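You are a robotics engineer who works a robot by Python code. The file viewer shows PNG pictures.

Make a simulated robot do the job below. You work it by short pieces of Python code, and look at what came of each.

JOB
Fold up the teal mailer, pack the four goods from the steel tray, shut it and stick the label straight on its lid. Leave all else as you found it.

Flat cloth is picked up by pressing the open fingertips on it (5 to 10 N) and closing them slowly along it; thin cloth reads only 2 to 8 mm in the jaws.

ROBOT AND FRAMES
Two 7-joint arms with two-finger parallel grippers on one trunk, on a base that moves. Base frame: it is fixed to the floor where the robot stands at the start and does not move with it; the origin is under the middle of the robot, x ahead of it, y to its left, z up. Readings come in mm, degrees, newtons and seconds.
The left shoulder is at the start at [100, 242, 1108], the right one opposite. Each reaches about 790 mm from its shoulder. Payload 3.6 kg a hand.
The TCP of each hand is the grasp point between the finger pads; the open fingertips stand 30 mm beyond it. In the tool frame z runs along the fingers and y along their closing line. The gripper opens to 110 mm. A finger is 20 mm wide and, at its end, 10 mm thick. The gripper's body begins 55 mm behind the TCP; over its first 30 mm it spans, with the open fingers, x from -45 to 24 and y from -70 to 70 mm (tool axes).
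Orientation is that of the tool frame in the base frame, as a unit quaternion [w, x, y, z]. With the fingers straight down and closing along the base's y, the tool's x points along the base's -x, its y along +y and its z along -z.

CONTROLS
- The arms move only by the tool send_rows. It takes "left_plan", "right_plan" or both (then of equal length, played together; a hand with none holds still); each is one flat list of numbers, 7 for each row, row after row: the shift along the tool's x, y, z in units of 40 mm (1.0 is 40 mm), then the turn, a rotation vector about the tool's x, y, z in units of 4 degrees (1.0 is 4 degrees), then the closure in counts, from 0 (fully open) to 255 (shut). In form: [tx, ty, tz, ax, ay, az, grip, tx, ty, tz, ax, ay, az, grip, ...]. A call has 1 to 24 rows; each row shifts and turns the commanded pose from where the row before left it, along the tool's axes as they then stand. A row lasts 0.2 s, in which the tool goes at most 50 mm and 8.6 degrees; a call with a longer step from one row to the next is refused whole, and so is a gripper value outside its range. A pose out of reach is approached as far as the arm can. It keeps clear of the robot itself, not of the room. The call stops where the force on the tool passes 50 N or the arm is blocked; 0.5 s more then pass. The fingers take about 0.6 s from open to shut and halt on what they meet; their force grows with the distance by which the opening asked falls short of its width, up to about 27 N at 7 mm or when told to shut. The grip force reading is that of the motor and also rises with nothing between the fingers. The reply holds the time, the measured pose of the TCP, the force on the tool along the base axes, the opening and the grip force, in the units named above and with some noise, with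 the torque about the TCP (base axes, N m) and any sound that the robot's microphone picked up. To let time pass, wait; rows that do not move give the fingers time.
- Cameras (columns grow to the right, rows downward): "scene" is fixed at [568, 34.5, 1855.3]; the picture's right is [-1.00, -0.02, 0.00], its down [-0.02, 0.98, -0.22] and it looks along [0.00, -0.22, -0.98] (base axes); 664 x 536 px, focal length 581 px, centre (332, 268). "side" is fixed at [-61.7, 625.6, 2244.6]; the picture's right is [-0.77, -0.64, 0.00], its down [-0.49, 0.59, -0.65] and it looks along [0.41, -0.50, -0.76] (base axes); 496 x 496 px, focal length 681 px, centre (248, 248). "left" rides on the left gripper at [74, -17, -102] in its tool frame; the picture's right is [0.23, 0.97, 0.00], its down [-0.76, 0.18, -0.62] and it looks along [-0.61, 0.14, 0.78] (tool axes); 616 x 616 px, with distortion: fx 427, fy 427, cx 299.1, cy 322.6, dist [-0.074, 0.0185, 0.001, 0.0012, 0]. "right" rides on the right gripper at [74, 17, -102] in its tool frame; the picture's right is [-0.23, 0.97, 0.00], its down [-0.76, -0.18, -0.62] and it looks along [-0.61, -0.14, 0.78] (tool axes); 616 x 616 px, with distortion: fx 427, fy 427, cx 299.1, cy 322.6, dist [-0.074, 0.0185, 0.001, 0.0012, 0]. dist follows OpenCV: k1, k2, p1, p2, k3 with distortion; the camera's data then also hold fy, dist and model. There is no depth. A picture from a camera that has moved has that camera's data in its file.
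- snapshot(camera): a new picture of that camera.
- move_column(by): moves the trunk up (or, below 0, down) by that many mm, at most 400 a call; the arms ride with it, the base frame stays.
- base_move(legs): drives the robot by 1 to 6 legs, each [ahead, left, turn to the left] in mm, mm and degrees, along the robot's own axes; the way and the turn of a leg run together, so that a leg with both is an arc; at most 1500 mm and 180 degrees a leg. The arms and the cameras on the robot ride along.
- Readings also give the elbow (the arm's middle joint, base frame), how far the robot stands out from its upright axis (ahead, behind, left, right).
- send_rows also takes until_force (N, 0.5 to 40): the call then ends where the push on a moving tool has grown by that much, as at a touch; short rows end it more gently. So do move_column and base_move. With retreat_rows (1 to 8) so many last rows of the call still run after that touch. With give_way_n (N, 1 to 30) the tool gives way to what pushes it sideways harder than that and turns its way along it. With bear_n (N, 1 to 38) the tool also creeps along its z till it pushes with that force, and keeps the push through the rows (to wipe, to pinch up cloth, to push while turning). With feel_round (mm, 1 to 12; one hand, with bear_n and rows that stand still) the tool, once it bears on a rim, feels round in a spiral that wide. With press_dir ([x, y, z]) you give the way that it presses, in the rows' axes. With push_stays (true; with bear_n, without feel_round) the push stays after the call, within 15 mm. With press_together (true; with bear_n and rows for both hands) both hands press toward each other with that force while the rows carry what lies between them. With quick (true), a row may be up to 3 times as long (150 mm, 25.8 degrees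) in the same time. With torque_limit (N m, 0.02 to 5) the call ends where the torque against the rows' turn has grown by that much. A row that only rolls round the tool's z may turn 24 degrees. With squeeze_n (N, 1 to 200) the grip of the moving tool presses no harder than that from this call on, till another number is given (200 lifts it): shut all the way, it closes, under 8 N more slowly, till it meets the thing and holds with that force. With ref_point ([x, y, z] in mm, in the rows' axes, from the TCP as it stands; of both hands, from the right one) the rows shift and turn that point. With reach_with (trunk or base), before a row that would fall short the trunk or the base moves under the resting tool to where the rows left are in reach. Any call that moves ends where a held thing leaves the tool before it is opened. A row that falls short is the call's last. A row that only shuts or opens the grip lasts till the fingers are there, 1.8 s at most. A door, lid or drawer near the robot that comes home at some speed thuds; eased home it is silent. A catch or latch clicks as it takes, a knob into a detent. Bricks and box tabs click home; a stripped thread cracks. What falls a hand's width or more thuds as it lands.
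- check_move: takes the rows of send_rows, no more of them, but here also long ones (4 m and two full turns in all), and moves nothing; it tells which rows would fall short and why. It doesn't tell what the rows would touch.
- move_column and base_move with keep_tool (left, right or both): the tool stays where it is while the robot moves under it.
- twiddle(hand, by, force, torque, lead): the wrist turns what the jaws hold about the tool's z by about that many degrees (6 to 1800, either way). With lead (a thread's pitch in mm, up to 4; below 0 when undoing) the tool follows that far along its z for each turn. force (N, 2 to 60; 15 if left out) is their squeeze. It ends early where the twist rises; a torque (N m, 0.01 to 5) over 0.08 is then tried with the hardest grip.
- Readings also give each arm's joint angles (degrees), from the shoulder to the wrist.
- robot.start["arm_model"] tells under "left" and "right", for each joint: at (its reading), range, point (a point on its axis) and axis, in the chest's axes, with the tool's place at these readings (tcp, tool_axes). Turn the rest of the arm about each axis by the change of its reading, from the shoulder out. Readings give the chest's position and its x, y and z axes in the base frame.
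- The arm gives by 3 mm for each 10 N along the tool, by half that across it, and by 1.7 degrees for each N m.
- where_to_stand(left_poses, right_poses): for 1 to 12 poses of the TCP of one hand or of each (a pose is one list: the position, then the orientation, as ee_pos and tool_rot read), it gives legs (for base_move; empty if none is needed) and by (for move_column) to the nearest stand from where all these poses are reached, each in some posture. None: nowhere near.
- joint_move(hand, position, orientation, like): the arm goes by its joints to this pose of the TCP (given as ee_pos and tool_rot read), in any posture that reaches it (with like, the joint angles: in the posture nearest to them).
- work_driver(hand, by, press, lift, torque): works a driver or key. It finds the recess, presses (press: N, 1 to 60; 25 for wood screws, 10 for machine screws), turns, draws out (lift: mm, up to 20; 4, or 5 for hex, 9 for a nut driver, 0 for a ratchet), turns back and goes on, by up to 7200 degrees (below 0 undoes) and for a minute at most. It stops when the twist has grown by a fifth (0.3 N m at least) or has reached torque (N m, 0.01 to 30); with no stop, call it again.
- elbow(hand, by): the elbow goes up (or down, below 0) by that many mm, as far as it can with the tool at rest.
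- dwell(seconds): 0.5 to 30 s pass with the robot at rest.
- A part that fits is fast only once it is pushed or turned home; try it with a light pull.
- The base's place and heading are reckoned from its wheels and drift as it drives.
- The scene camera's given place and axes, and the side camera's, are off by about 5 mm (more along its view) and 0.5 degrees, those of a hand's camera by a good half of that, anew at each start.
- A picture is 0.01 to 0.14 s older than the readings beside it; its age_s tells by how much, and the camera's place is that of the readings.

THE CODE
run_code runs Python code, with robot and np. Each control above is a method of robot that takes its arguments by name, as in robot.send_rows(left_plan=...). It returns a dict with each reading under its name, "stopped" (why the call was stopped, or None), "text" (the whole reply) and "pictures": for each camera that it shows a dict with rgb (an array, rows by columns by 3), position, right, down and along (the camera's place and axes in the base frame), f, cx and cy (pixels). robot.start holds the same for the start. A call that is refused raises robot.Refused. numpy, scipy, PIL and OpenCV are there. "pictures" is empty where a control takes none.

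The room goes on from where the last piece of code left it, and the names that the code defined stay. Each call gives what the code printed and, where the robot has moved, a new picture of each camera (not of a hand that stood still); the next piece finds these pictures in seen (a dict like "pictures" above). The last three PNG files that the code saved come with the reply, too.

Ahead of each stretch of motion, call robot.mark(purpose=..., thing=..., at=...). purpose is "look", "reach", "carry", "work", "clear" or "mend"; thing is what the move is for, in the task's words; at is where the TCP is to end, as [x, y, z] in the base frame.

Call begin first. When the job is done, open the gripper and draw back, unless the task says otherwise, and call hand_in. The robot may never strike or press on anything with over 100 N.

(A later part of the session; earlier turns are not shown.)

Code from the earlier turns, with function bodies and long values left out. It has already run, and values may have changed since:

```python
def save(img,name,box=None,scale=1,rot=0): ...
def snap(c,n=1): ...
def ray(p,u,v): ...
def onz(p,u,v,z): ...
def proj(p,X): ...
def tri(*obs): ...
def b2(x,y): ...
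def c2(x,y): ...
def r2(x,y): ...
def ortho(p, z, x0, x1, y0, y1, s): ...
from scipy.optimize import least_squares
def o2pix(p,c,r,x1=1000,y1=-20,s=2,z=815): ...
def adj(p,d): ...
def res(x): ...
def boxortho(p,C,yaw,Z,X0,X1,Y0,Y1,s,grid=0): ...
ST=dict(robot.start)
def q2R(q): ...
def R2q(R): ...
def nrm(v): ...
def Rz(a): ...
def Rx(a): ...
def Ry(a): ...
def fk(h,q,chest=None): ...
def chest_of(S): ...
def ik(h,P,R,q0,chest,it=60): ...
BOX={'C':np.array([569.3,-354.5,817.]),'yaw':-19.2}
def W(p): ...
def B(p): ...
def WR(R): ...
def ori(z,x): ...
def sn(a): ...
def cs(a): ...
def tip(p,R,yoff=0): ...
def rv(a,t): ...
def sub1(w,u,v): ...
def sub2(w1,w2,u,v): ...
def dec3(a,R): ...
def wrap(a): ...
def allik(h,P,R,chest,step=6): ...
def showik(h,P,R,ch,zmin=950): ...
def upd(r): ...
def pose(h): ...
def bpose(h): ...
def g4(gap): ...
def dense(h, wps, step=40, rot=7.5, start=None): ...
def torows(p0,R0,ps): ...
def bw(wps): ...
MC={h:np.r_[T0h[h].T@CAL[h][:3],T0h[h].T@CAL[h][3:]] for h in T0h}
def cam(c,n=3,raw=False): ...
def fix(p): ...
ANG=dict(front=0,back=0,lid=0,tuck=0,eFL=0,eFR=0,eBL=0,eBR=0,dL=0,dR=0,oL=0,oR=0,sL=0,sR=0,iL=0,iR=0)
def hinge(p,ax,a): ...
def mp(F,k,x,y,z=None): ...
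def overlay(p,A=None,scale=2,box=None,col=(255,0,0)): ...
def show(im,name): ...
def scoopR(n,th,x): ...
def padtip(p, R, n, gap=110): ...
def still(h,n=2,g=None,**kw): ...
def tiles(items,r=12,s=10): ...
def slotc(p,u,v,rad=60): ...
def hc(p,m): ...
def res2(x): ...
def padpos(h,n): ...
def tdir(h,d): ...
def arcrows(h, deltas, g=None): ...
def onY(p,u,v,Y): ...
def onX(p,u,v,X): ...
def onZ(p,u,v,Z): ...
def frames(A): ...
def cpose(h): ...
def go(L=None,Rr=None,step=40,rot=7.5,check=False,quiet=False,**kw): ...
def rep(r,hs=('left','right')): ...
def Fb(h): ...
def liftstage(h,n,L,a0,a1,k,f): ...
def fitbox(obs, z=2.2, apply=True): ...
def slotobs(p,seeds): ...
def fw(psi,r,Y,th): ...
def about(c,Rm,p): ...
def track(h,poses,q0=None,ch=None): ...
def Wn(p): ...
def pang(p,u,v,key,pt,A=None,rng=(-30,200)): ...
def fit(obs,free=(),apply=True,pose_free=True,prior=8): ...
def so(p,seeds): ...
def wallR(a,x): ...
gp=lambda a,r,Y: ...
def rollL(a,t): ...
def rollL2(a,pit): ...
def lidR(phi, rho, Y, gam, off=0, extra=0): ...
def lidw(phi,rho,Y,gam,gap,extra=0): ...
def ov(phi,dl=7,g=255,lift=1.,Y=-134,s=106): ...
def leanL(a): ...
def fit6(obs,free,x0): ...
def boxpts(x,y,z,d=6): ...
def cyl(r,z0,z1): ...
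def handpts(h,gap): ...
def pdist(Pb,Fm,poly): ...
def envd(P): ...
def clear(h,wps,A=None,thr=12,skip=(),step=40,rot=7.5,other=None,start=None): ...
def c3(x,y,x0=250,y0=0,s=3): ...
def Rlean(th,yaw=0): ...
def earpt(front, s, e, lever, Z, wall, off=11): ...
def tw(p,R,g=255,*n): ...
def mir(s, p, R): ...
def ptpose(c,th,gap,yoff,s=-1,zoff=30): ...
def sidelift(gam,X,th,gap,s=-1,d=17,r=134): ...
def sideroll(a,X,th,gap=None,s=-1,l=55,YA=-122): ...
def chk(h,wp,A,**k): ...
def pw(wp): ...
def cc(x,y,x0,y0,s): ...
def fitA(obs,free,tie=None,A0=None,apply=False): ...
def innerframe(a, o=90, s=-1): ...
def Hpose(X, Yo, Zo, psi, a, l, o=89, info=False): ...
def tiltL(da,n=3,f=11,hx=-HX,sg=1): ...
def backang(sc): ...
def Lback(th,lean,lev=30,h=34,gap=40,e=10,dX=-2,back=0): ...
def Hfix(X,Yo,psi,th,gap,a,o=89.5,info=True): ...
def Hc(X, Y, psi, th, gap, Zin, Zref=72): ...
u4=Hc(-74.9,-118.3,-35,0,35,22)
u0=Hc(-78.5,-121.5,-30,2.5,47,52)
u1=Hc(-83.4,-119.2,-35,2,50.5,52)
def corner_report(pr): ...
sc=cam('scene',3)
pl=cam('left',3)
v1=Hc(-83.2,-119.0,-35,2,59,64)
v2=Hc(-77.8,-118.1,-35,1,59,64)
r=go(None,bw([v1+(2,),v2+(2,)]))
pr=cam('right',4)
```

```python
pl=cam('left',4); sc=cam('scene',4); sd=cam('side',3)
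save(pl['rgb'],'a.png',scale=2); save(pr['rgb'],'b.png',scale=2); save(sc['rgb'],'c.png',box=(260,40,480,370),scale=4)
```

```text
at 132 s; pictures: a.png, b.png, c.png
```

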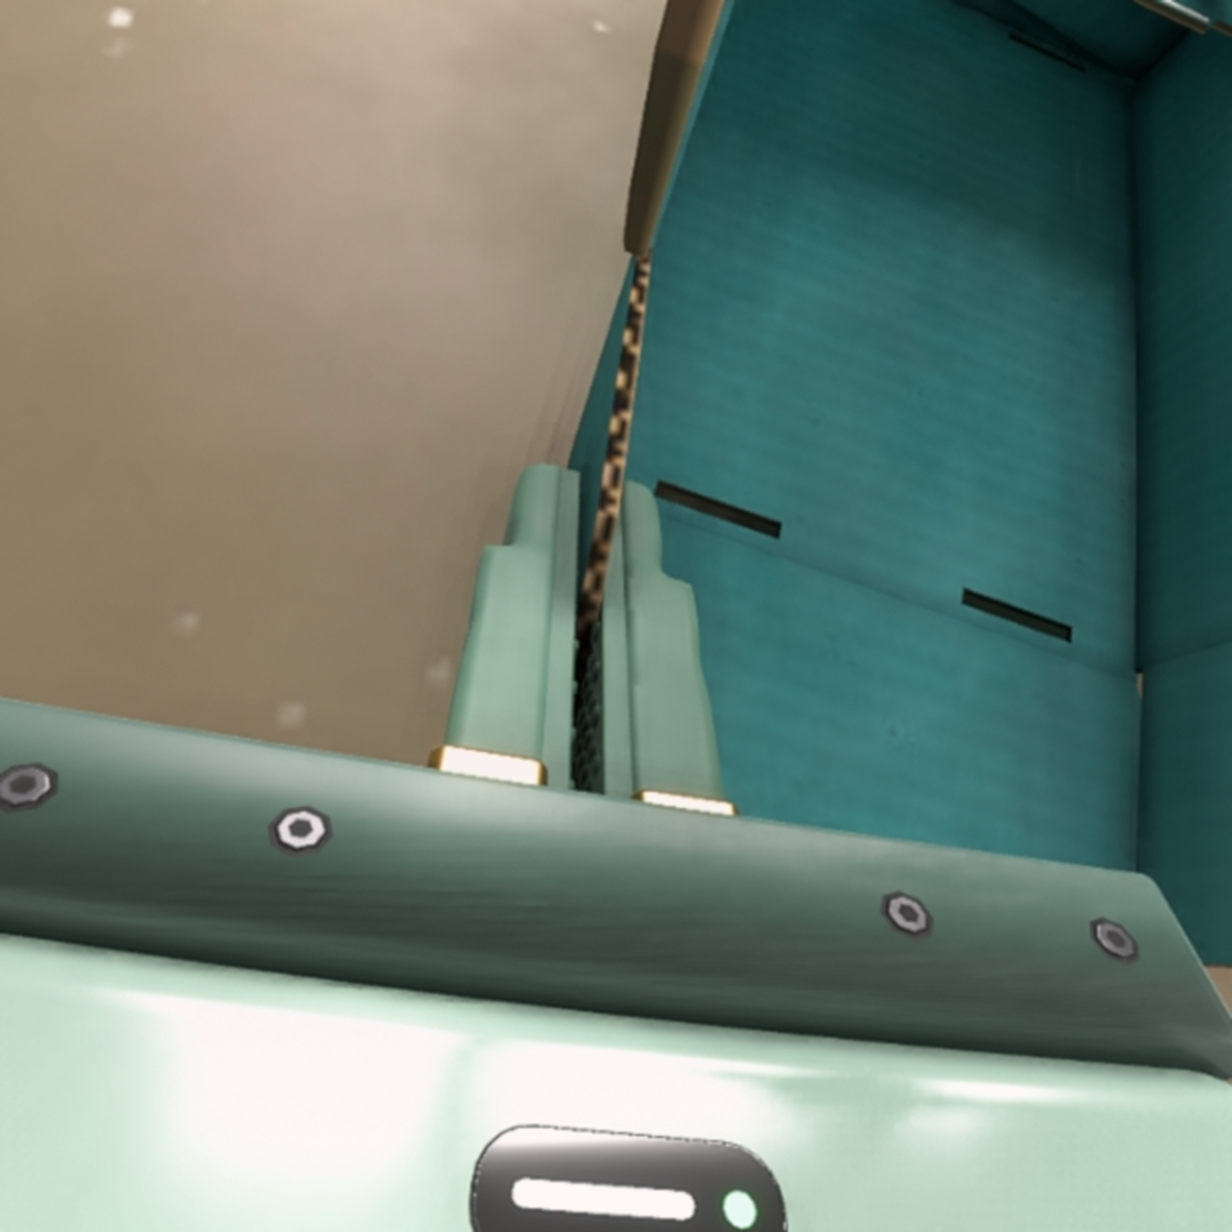

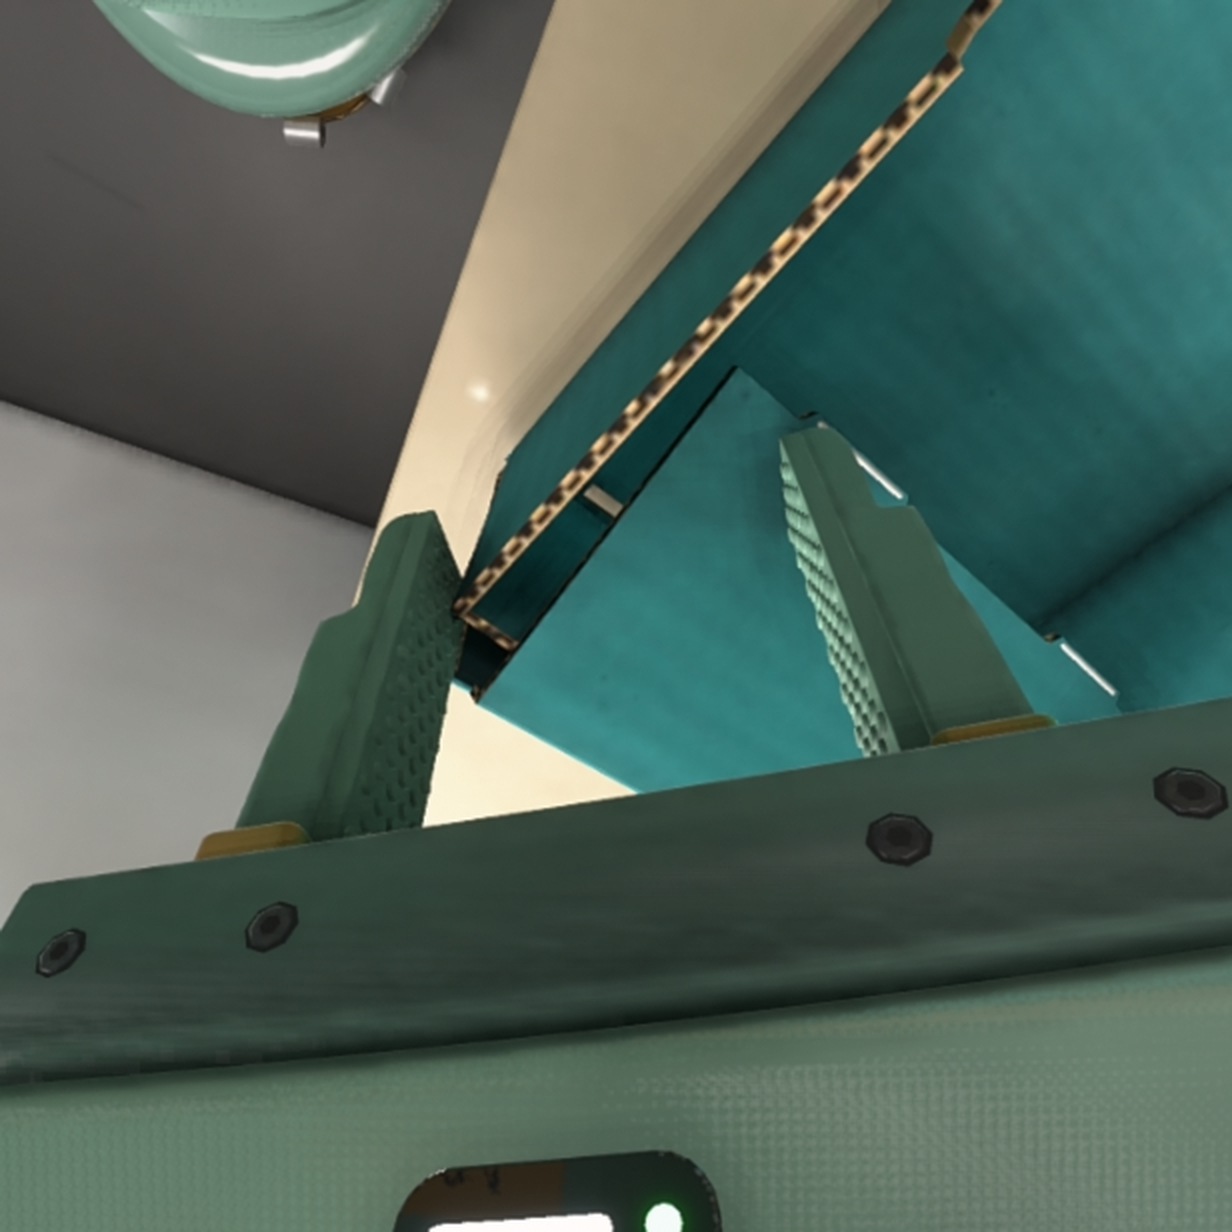

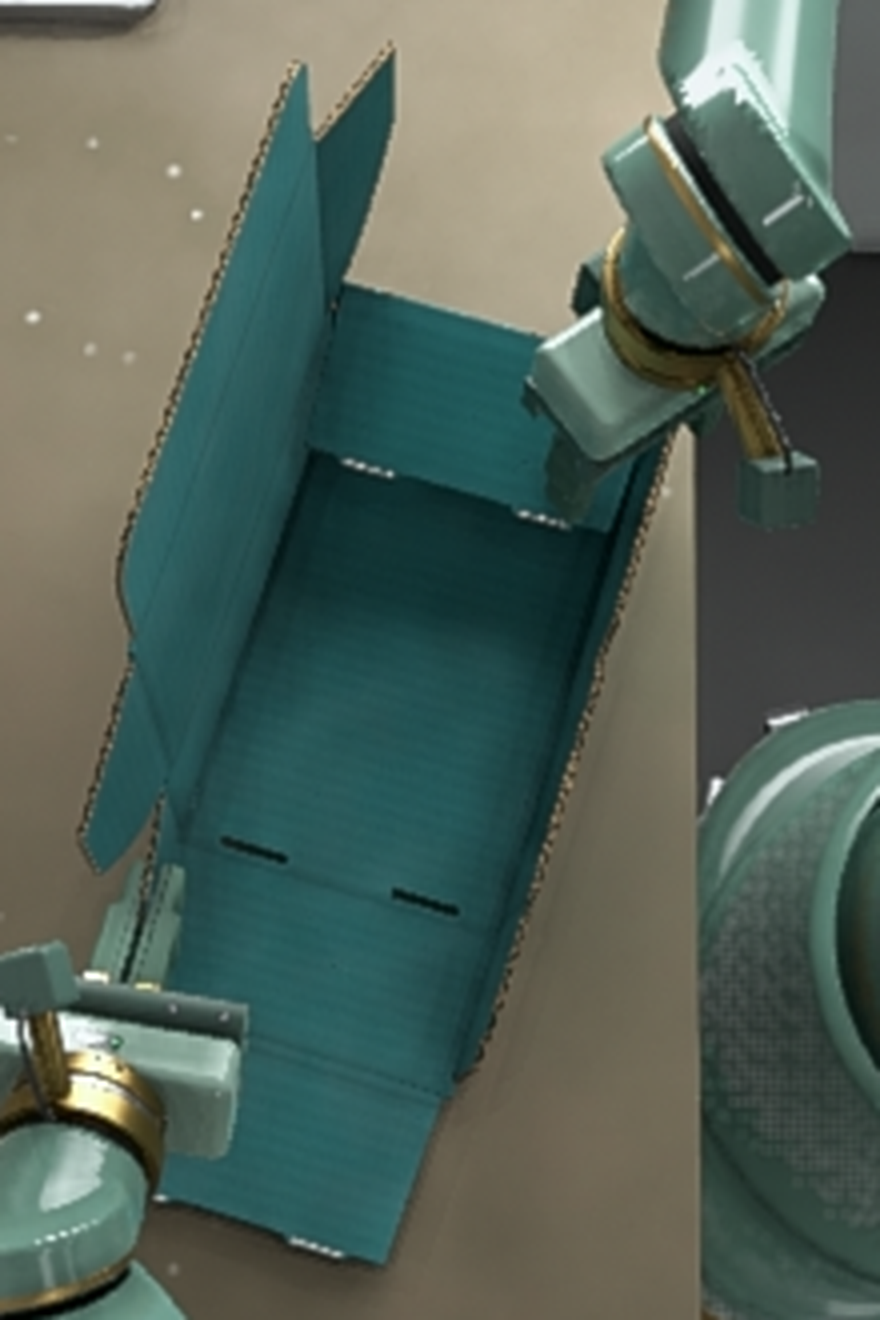

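```python
h2_=lambda x,y: cc(x,y,0,0,2)
ob=[(pr,*h2_(508,457),'base',-76,-119.5,0),(pr,*h2_(454,607),'front',-150,-117,0),(pr,*h2_(961,69),'front',-150,-10,3),(pr,*h2_(452,683),'oR',-77,-194.3,0),(pr,*h2_(738,367),'iR',-70,-274,0),(pr,*h2_(1116,693),'iR',52,-277,0),
(pl,*h2_(657,488),'base',55.6,113.6),(pl,*h2_(780,530),'base',24.5,113.6),(pl,*h2_(963,596),'base',-24.5,113.6),(pl,*h2_(1071,634),'base',-55.6,113.6),(pl,*h2_(1010,37),'base',-24.5,-113.6),(pl,*h2_(1085,69),'base',-55.6,-113.6)]
ANG.update(oR=84,sR=60,iR=60)
def fit6(obs,free,x0,tie=None,w=1.):
    def mk(x):
        A=dict(ANG,**{k:x[6+i] for i,k in enumerate(free)})
        for a,b in (tie or {}).items(): A[a]=A[b]
        return A
    def rs(x):
        F=frames(mk(x)); r=[]; Rm=Rz(x[3])@Ry(x[4])@Rx(x[5])
        for o in obs:
            p,u,v,k=o[:4]; r+=list((proj(p,x[:3]+Rm@mp(F,k,*o[4:]))[0]-[u,v])/(w if p['name'] in MC else 1.))
        return np.r_[r,(x[6:]-[ANG[k] for k in free])/40]
    f=least_squares(rs,np.r_[x0,[ANG[k] for k in free]]); x=f.x
    print(x[:6].round(1),{k:round(float(x[6+i]),1) for i,k in enumerate(free)},'res',f.fun[:-len(free)].round(1)); return x,mk(x)
x,A=fit6(ob,['front','oR','sR'],np.r_[BOX['C'],BOX['yaw'],0,0],{'iR':'sR'})
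F=frames(A); Rm=Rz(x[3])@Ry(x[4])@Rx(x[5])
for o in ob[:6]: P=B(x[:3]+Rm@mp(F,o[3],*o[4:])); print(o[3:],P.round(1),onZ(o[0],o[1],o[2],P[2]).round(1))
```

```text
[ 513.7 -327.2  818.9  -15.8    1.5   -0.2] {'front': 82.5, 'oR': 79.8, 'sR': 58.4} res [ 0.  -1.  -1.6  0.7  1.7 -0.6 -4.7  0.9  1.   0.6  1.4 -3.2  0.8  1.   0.3  0.4 -0.6 -1.7 -0.8 -2.1 -3.3 -0.8 -2.7 -0.1]
('base', -76, -119.5, 0) [ -68.2 -123.2    0. ] [ -67.8 -123.6    0. ]
('front', -150, -117, 0) [ -76.1 -120.7   74.5] [ -75.8 -120.1   74.5]
('front', -150, -10, 3) [-77.8 -13.7  74.5] [-78.  -14.1  74.5]
('oR', -77, -194.3, 0) [ -66.6 -136.6   74.1] [ -65.6 -135.    74.1]
('iR', -70, -274, 0) [-63.4 -60.7  57.2] [-63.8 -60.7  57.2]
('iR', 52, -277, 0) [ 58.3 -52.4  53.1] [ 59.6 -53.8  53.1]
at 132 s; pictures: none, as the robot has not moved
```

```python
BOX['C'][:2]=x[:2]+[0.3,0]; BOX['yaw']=x[3]; ANG.update(A)
for o,Z in zip(ob[:6],(0,74.5,74.5,74.1,57.2,53.1)): print(o[3:],onZ(o[0],o[1],o[2],Z).round(1))
corner_report(pr); print(bpose('right')); cp=cpose('right'); print('cmd',B(cp[0]))
print('left',bpose('left')[0],[onZ(o[0],o[1],o[2],2.2).round(1) for o in ob[6:]])
```

```text
('base', -76, -119.5, 0) [ -75.9 -120.     0. ]
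('front', -150, -117, 0) [ -83.8 -116.2   74.5]
('front', -150, -10, 3) [-81.3 -10.2  74.5]
('oR', -77, -194.3, 0) [ -74.2 -131.5   74.1]
('iR', -70, -274, 0) [-69.2 -57.4  57.2]
('iR', 52, -277, 0) [ 54.5 -55.9  53.1]
outer tip [ -92.8 -107.4   63.2] at72 [ -92.9 -107.5   72. ] inner [-56.4 -60.1  64.1]
outer tip [ -84.9 -113.5   63.2] at72 [ -85.  -113.6   72. ] inner [-48.5 -66.2  64.2]
outer tip [ -77.  -119.6   63.3] at72 [ -77.1 -119.7   72. ] inner [-40.6 -72.3  64.2]
(array([-67.06, -90.15,  93.7 ]), array([[-0.79,  0.61,  0.01],
       [ 0.61,  0.79,  0.01],
       [-0.  ,  0.02, -1.  ]]))
cmd [-67.92 -90.99  93.48]
left [ 72.87 172.03  50.5 ] [array([ 56.6, 116. ,   2.2]), array([ 25.7, 115.7,   2.2]), array([-23.6, 115.9,   2.2]), array([-55. , 115.5,   2.2]), array([ -26.4, -111.5,    2.2]), array([ -57.5, -113.6,    2.2])]
at 132 s; pictures: a.png
```

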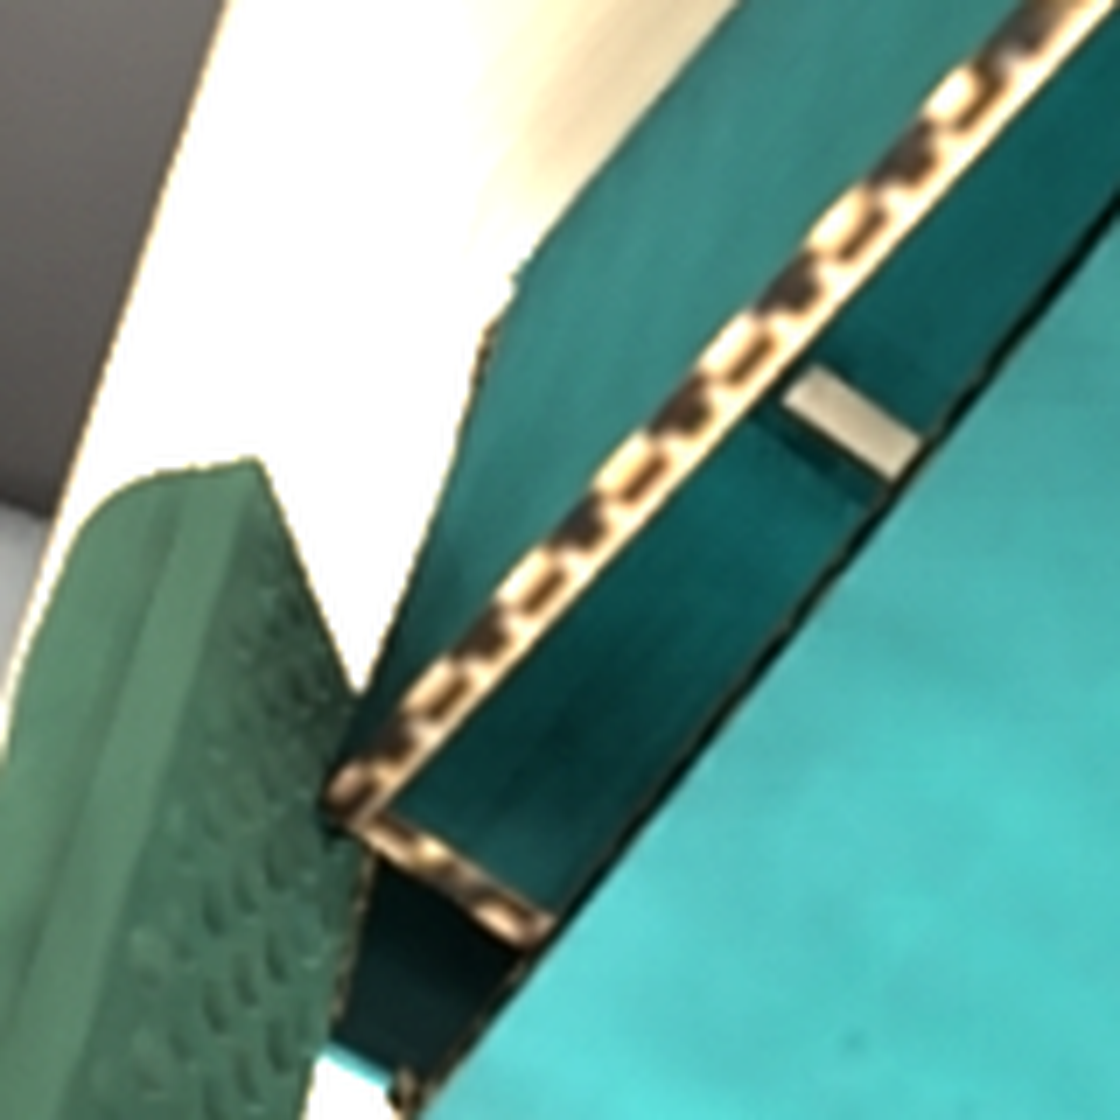

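```python
r0=Hc(-85.9,-114.5,-37.5,1,59,59)
r1=Hc(-90,-126,-34.5,1,71.5,59)
r2=Hc(-82,-130.5,-28.5,1,71.5,59)
r=go(None,bw([r0,r1+(2,),r2+(2,)])); rep(r,('left',))
pr=cam('right',4); corner_report(pr); save(pr['rgb'],'b.png',scale=2)
```

```text
t 133.8 stopped: None
right Btcp [-64.7 -97.6  88.1] tip [-64.4 -97.   58.1] z [ 0.01  0.02 -1.  ] x [-0.88  0.48  0.  ] F [-1.  -0.2  2. ] M [ 0.02 -0.04  0.03] gap 71.4 0.0 q [  73   28  -90  122  101 -110  160]
  > stops so far: 1, the hardest at 54 N
t 133.8 stopped: None
left Btcp [ 73.1 172.5  50.4] tip [ 75.8 147.3  34.4] z [ 0.09 -0.84 -0.53] x [ 0.1  -0.52  0.85] F [0.8 1.9 7.1] M [-0.   -0.02 -0.03] gap 2.2 27.3 q [  68   52  -93   80  -48   54 -111]
  > stops so far: 1, the hardest at 54 N
outer tip [ -90.3 -123.6   57.3] at72 [ -90.5 -123.8   72. ] inner [-56.1 -60.9  58.9]
outer tip [ -81.5 -128.4   57.3] at72 [ -81.7 -128.6   72. ] inner [-47.3 -65.7  58.9]
outer tip [ -72.8 -133.2   57.3] at72 [ -72.9 -133.4   72. ] inner [-38.6 -70.5  58.9]
at 134 s; pictures: scene, right, side, a.png, b.png
```

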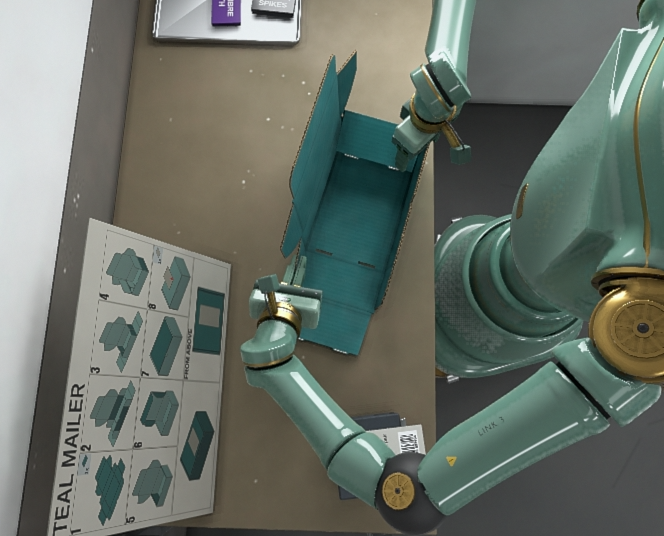

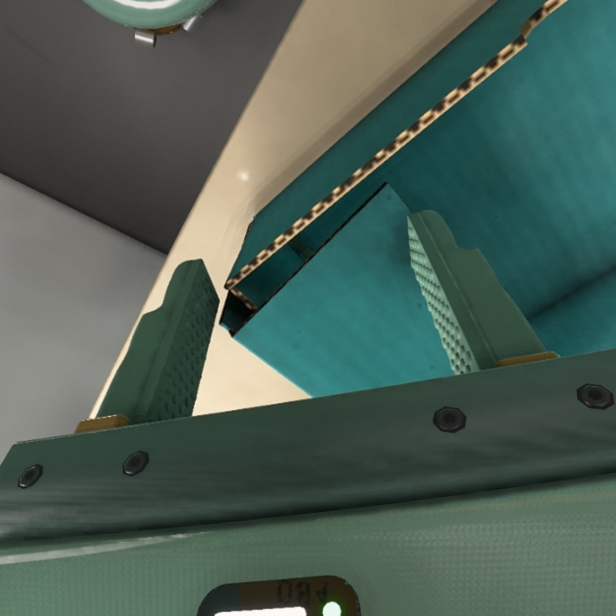

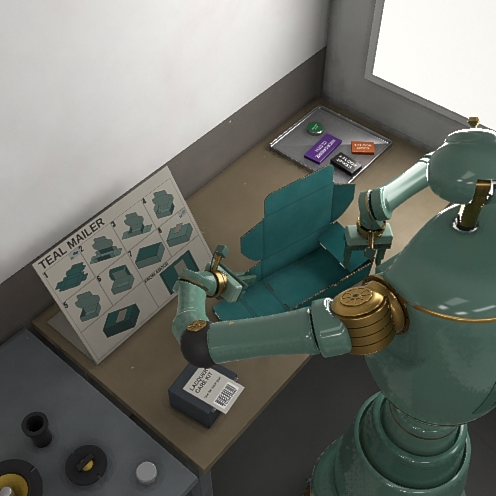

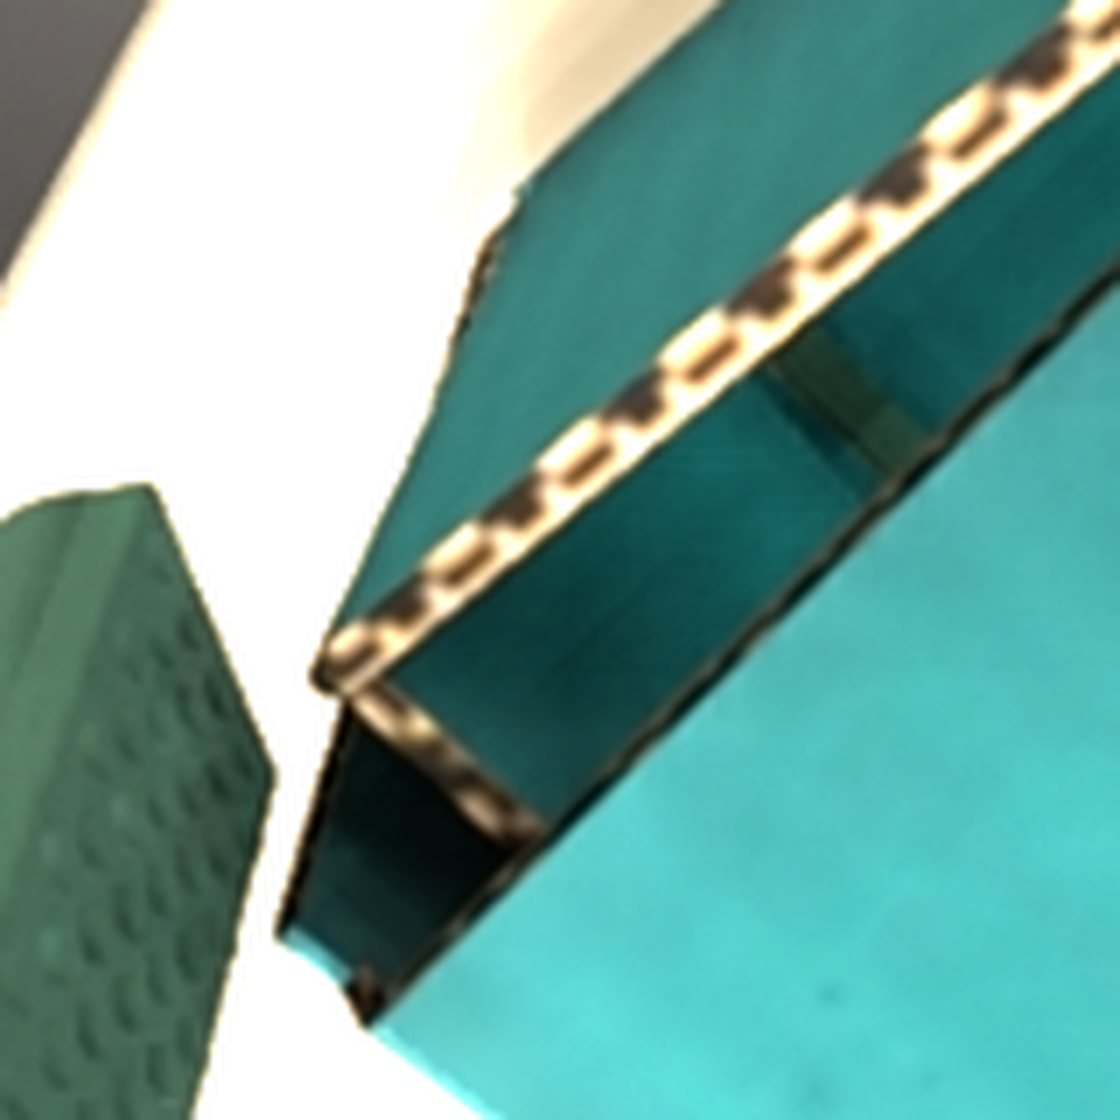

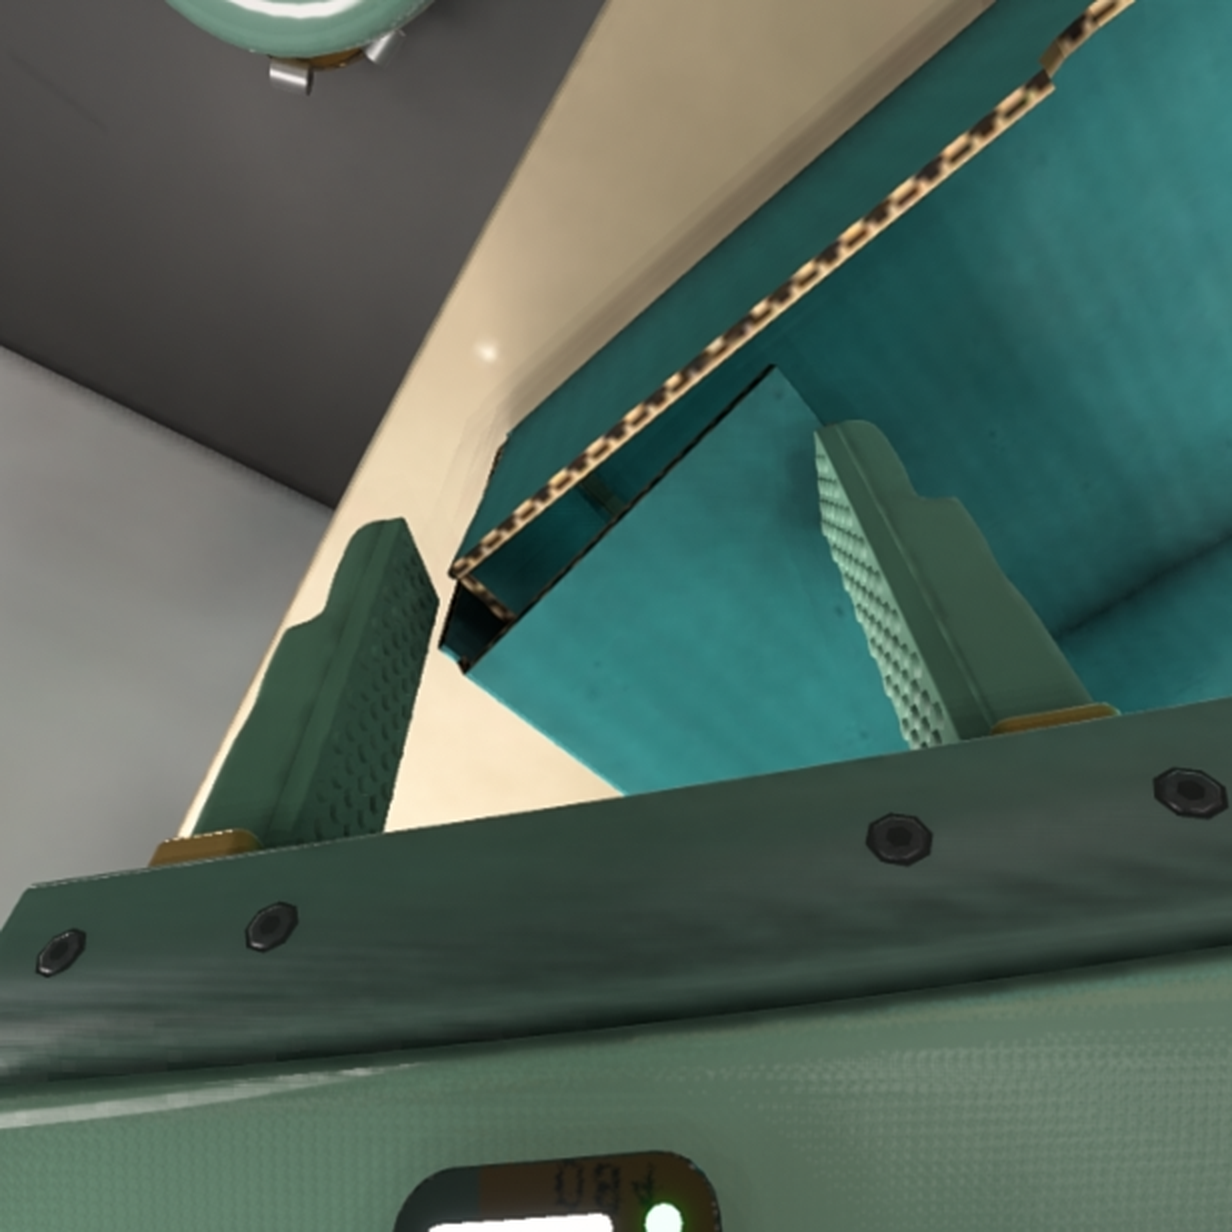

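```python
for nm,xy,Z in [('front top corner',(312,677),73.5),('outer top corner',(276,938),74.5),('base corner',(517,190),0),('pad f',(150,485),57.3),('pad r',(275,773),57.3),('ear out',(500,840),73)]:
    print(nm,onZ(pr,*cc(*xy,180,190,7),Z).round(1))
print('notch',onZ(pr,*h2_(1053,90),74).round(1),'inner tip',onZ(pr,*h2_(775,367),55).round(1))
```

```text
front top corner [ -82.3 -120.6   73.5]
outer top corner [ -73.4 -132.9   74.5]
base corner [ -73.  -123.1    0. ]
pad f [ -90.  -127.3   57.3]
pad r [ -73.5 -136.1   57.3]
ear out [ -69.3 -121.2   73. ]
notch [-81.4 -14.9  74. ] inner tip [-67.  -61.7  55. ]
at 134 s; pictures: none, as the robot has not moved
```

```python
w1=Hc(-78.2,-130.0,-29.5,1,68,57)
w2=Hc(-77.6,-125.5,-31,0.5,65,53)
w3=Hc(-77.4,-122.0,-32,0,61.5,48)
w4=Hc(-77.4,-121.8,-32,0,55,42)
w5=Hc(-77.4,-121.8,-32,0,49,36)
robot.mark(purpose='work',thing='right side wall of the teal mailer',at=[float(v) for v in W(w5[0])])
r=go(None,bw([w1,w2,w3,w4,w5]),until_force=11); rep(r,('left',))
pr=cam('right',4); corner_report(pr); save(pr['rgb'],'b.png',scale=2)
```

```text
t 135.4 stopped: None
right Btcp [-63.3 -99.8  67.2] tip [-63.2 -99.7  37.2] z [ 0.  0. -1.] x [-0.85  0.53 -0.  ] F [-0.7 -1.2  1.5] M [-0.01 -0.   -0.01] gap 48.1 1.5 q [  71   28  -91  120   98 -109  162]
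  > stops so far: 1, the hardest at 54 N
t 135.4 stopped: None
left Btcp [ 74.4 172.8  48.9] tip [ 77.2 147.5  32.9] z [ 0.09 -0.84 -0.53] x [ 0.1  -0.52  0.85] F [1.  1.9 7.3] M [ 0.18 -0.07  0.07] gap 2.2 27.6 q [  68   52  -92   80  -48   54 -111]
  > stops so far: 1, the hardest at 54 N
outer tip [ -84.5 -114.8   37.1] at72 [ -84.6 -114.9   72. ] inner [-58.9 -74.   37.3]
outer tip [ -76.  -120.1   37.1] at72 [ -76.1 -120.2   72. ] inner [-50.4 -79.4  37.3]
outer tip [ -67.5 -125.4   37.1] at72 [ -67.6 -125.5   72. ] inner [-42.  -84.7  37.3]
at 135 s; pictures: scene, right, side, a.png, b.png
```

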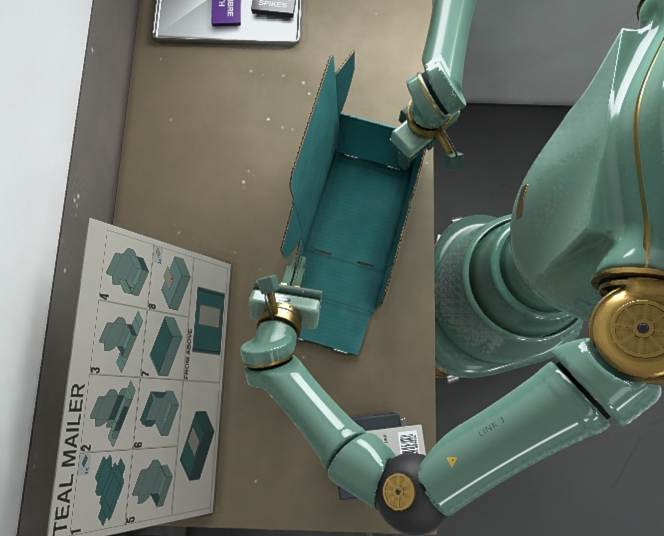

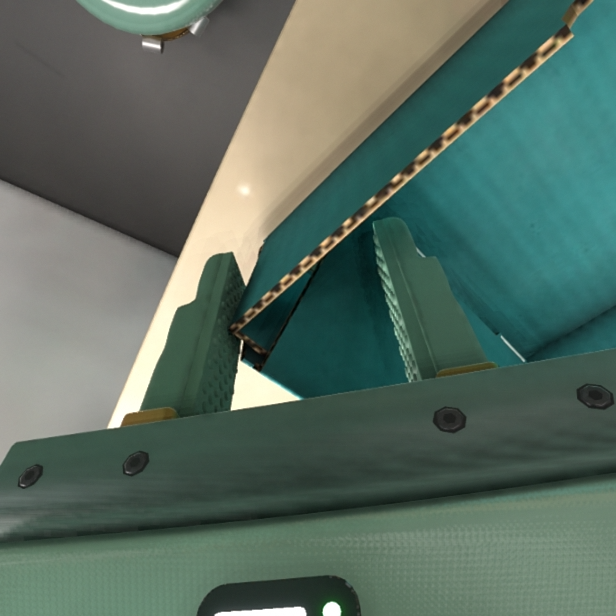

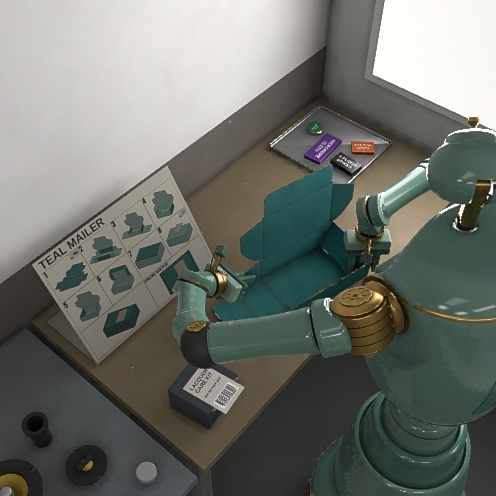

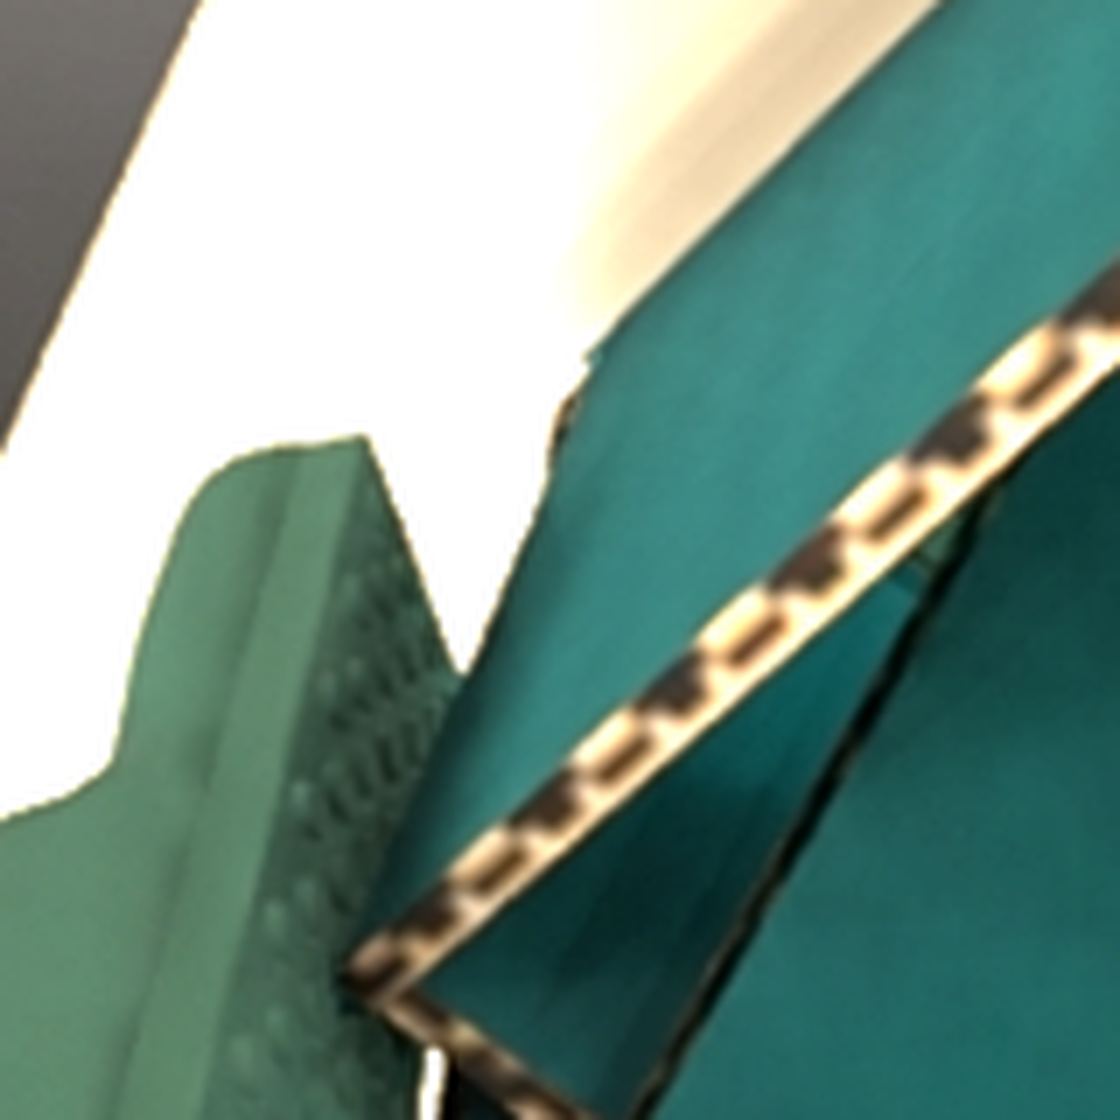

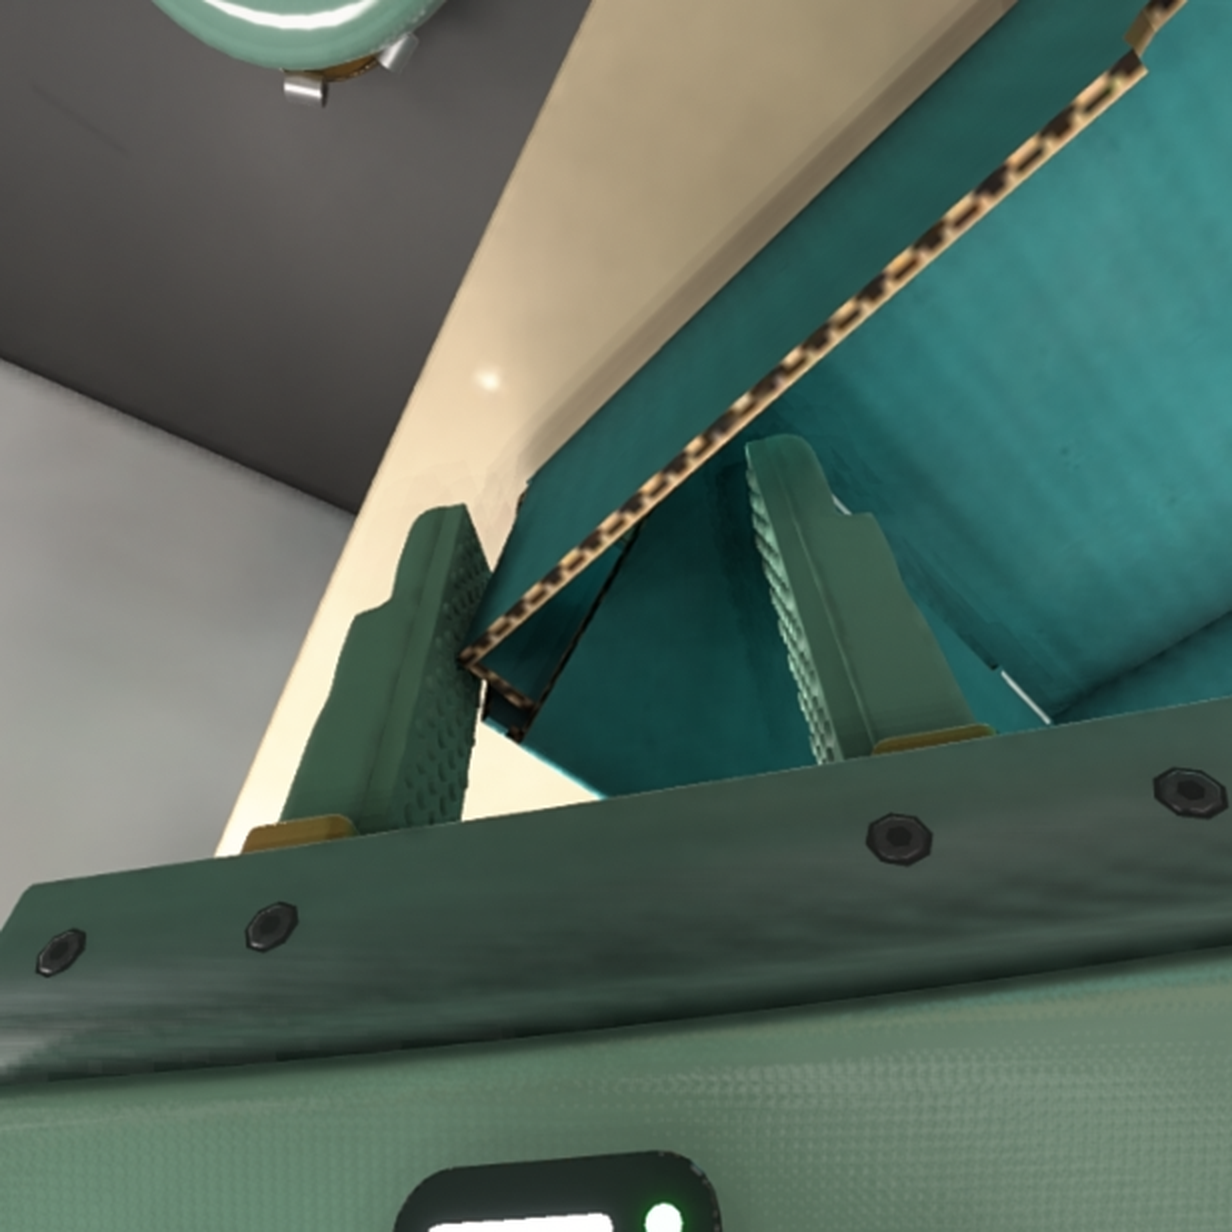

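```python
for nm,xy,Z in [('front top corner',(458,657),73.5),('outer top corner',(482,718),74.5),('base corner',(527,482),0),('pad f',(465,505),37.1),('pad r',(490,572),37.1),('notch',(1147,72),74),('tab back',(1003,674),20),('spine corner',(515,738),77)]:
    print(nm,onZ(pr,*h2_(*xy),Z).round(1))
pl=cam('left',4); sc=cam('scene',4)
im=np.clip(pl['rgb'].astype(float)*1.8,0,255).astype(np.uint8); save(im,'a.png',box=(400,0,616,140),scale=5)
im=np.clip(pr['rgb'].astype(float)*1.6,0,255).astype(np.uint8); save(im,'b.png',box=(200,290,320,400),scale=8)
save(sc['rgb'],'c.png',box=(300,40,480,220),scale=6)
```

```text
front top corner [ -78.6 -119.9   73.5]
outer top corner [ -68.7 -126.    74.5]
base corner [ -68.2 -123.9    0. ]
pad f [ -84.2 -118.7   37.1]
pad r [ -71.8 -126.3   37.1]
notch [-78.6 -15.9  74. ]
tab back [ 37.1 -73.3  20. ]
spine corner [ -63.8 -123.6   77. ]
at 135 s; pictures: a.png, b.png, c.png
```

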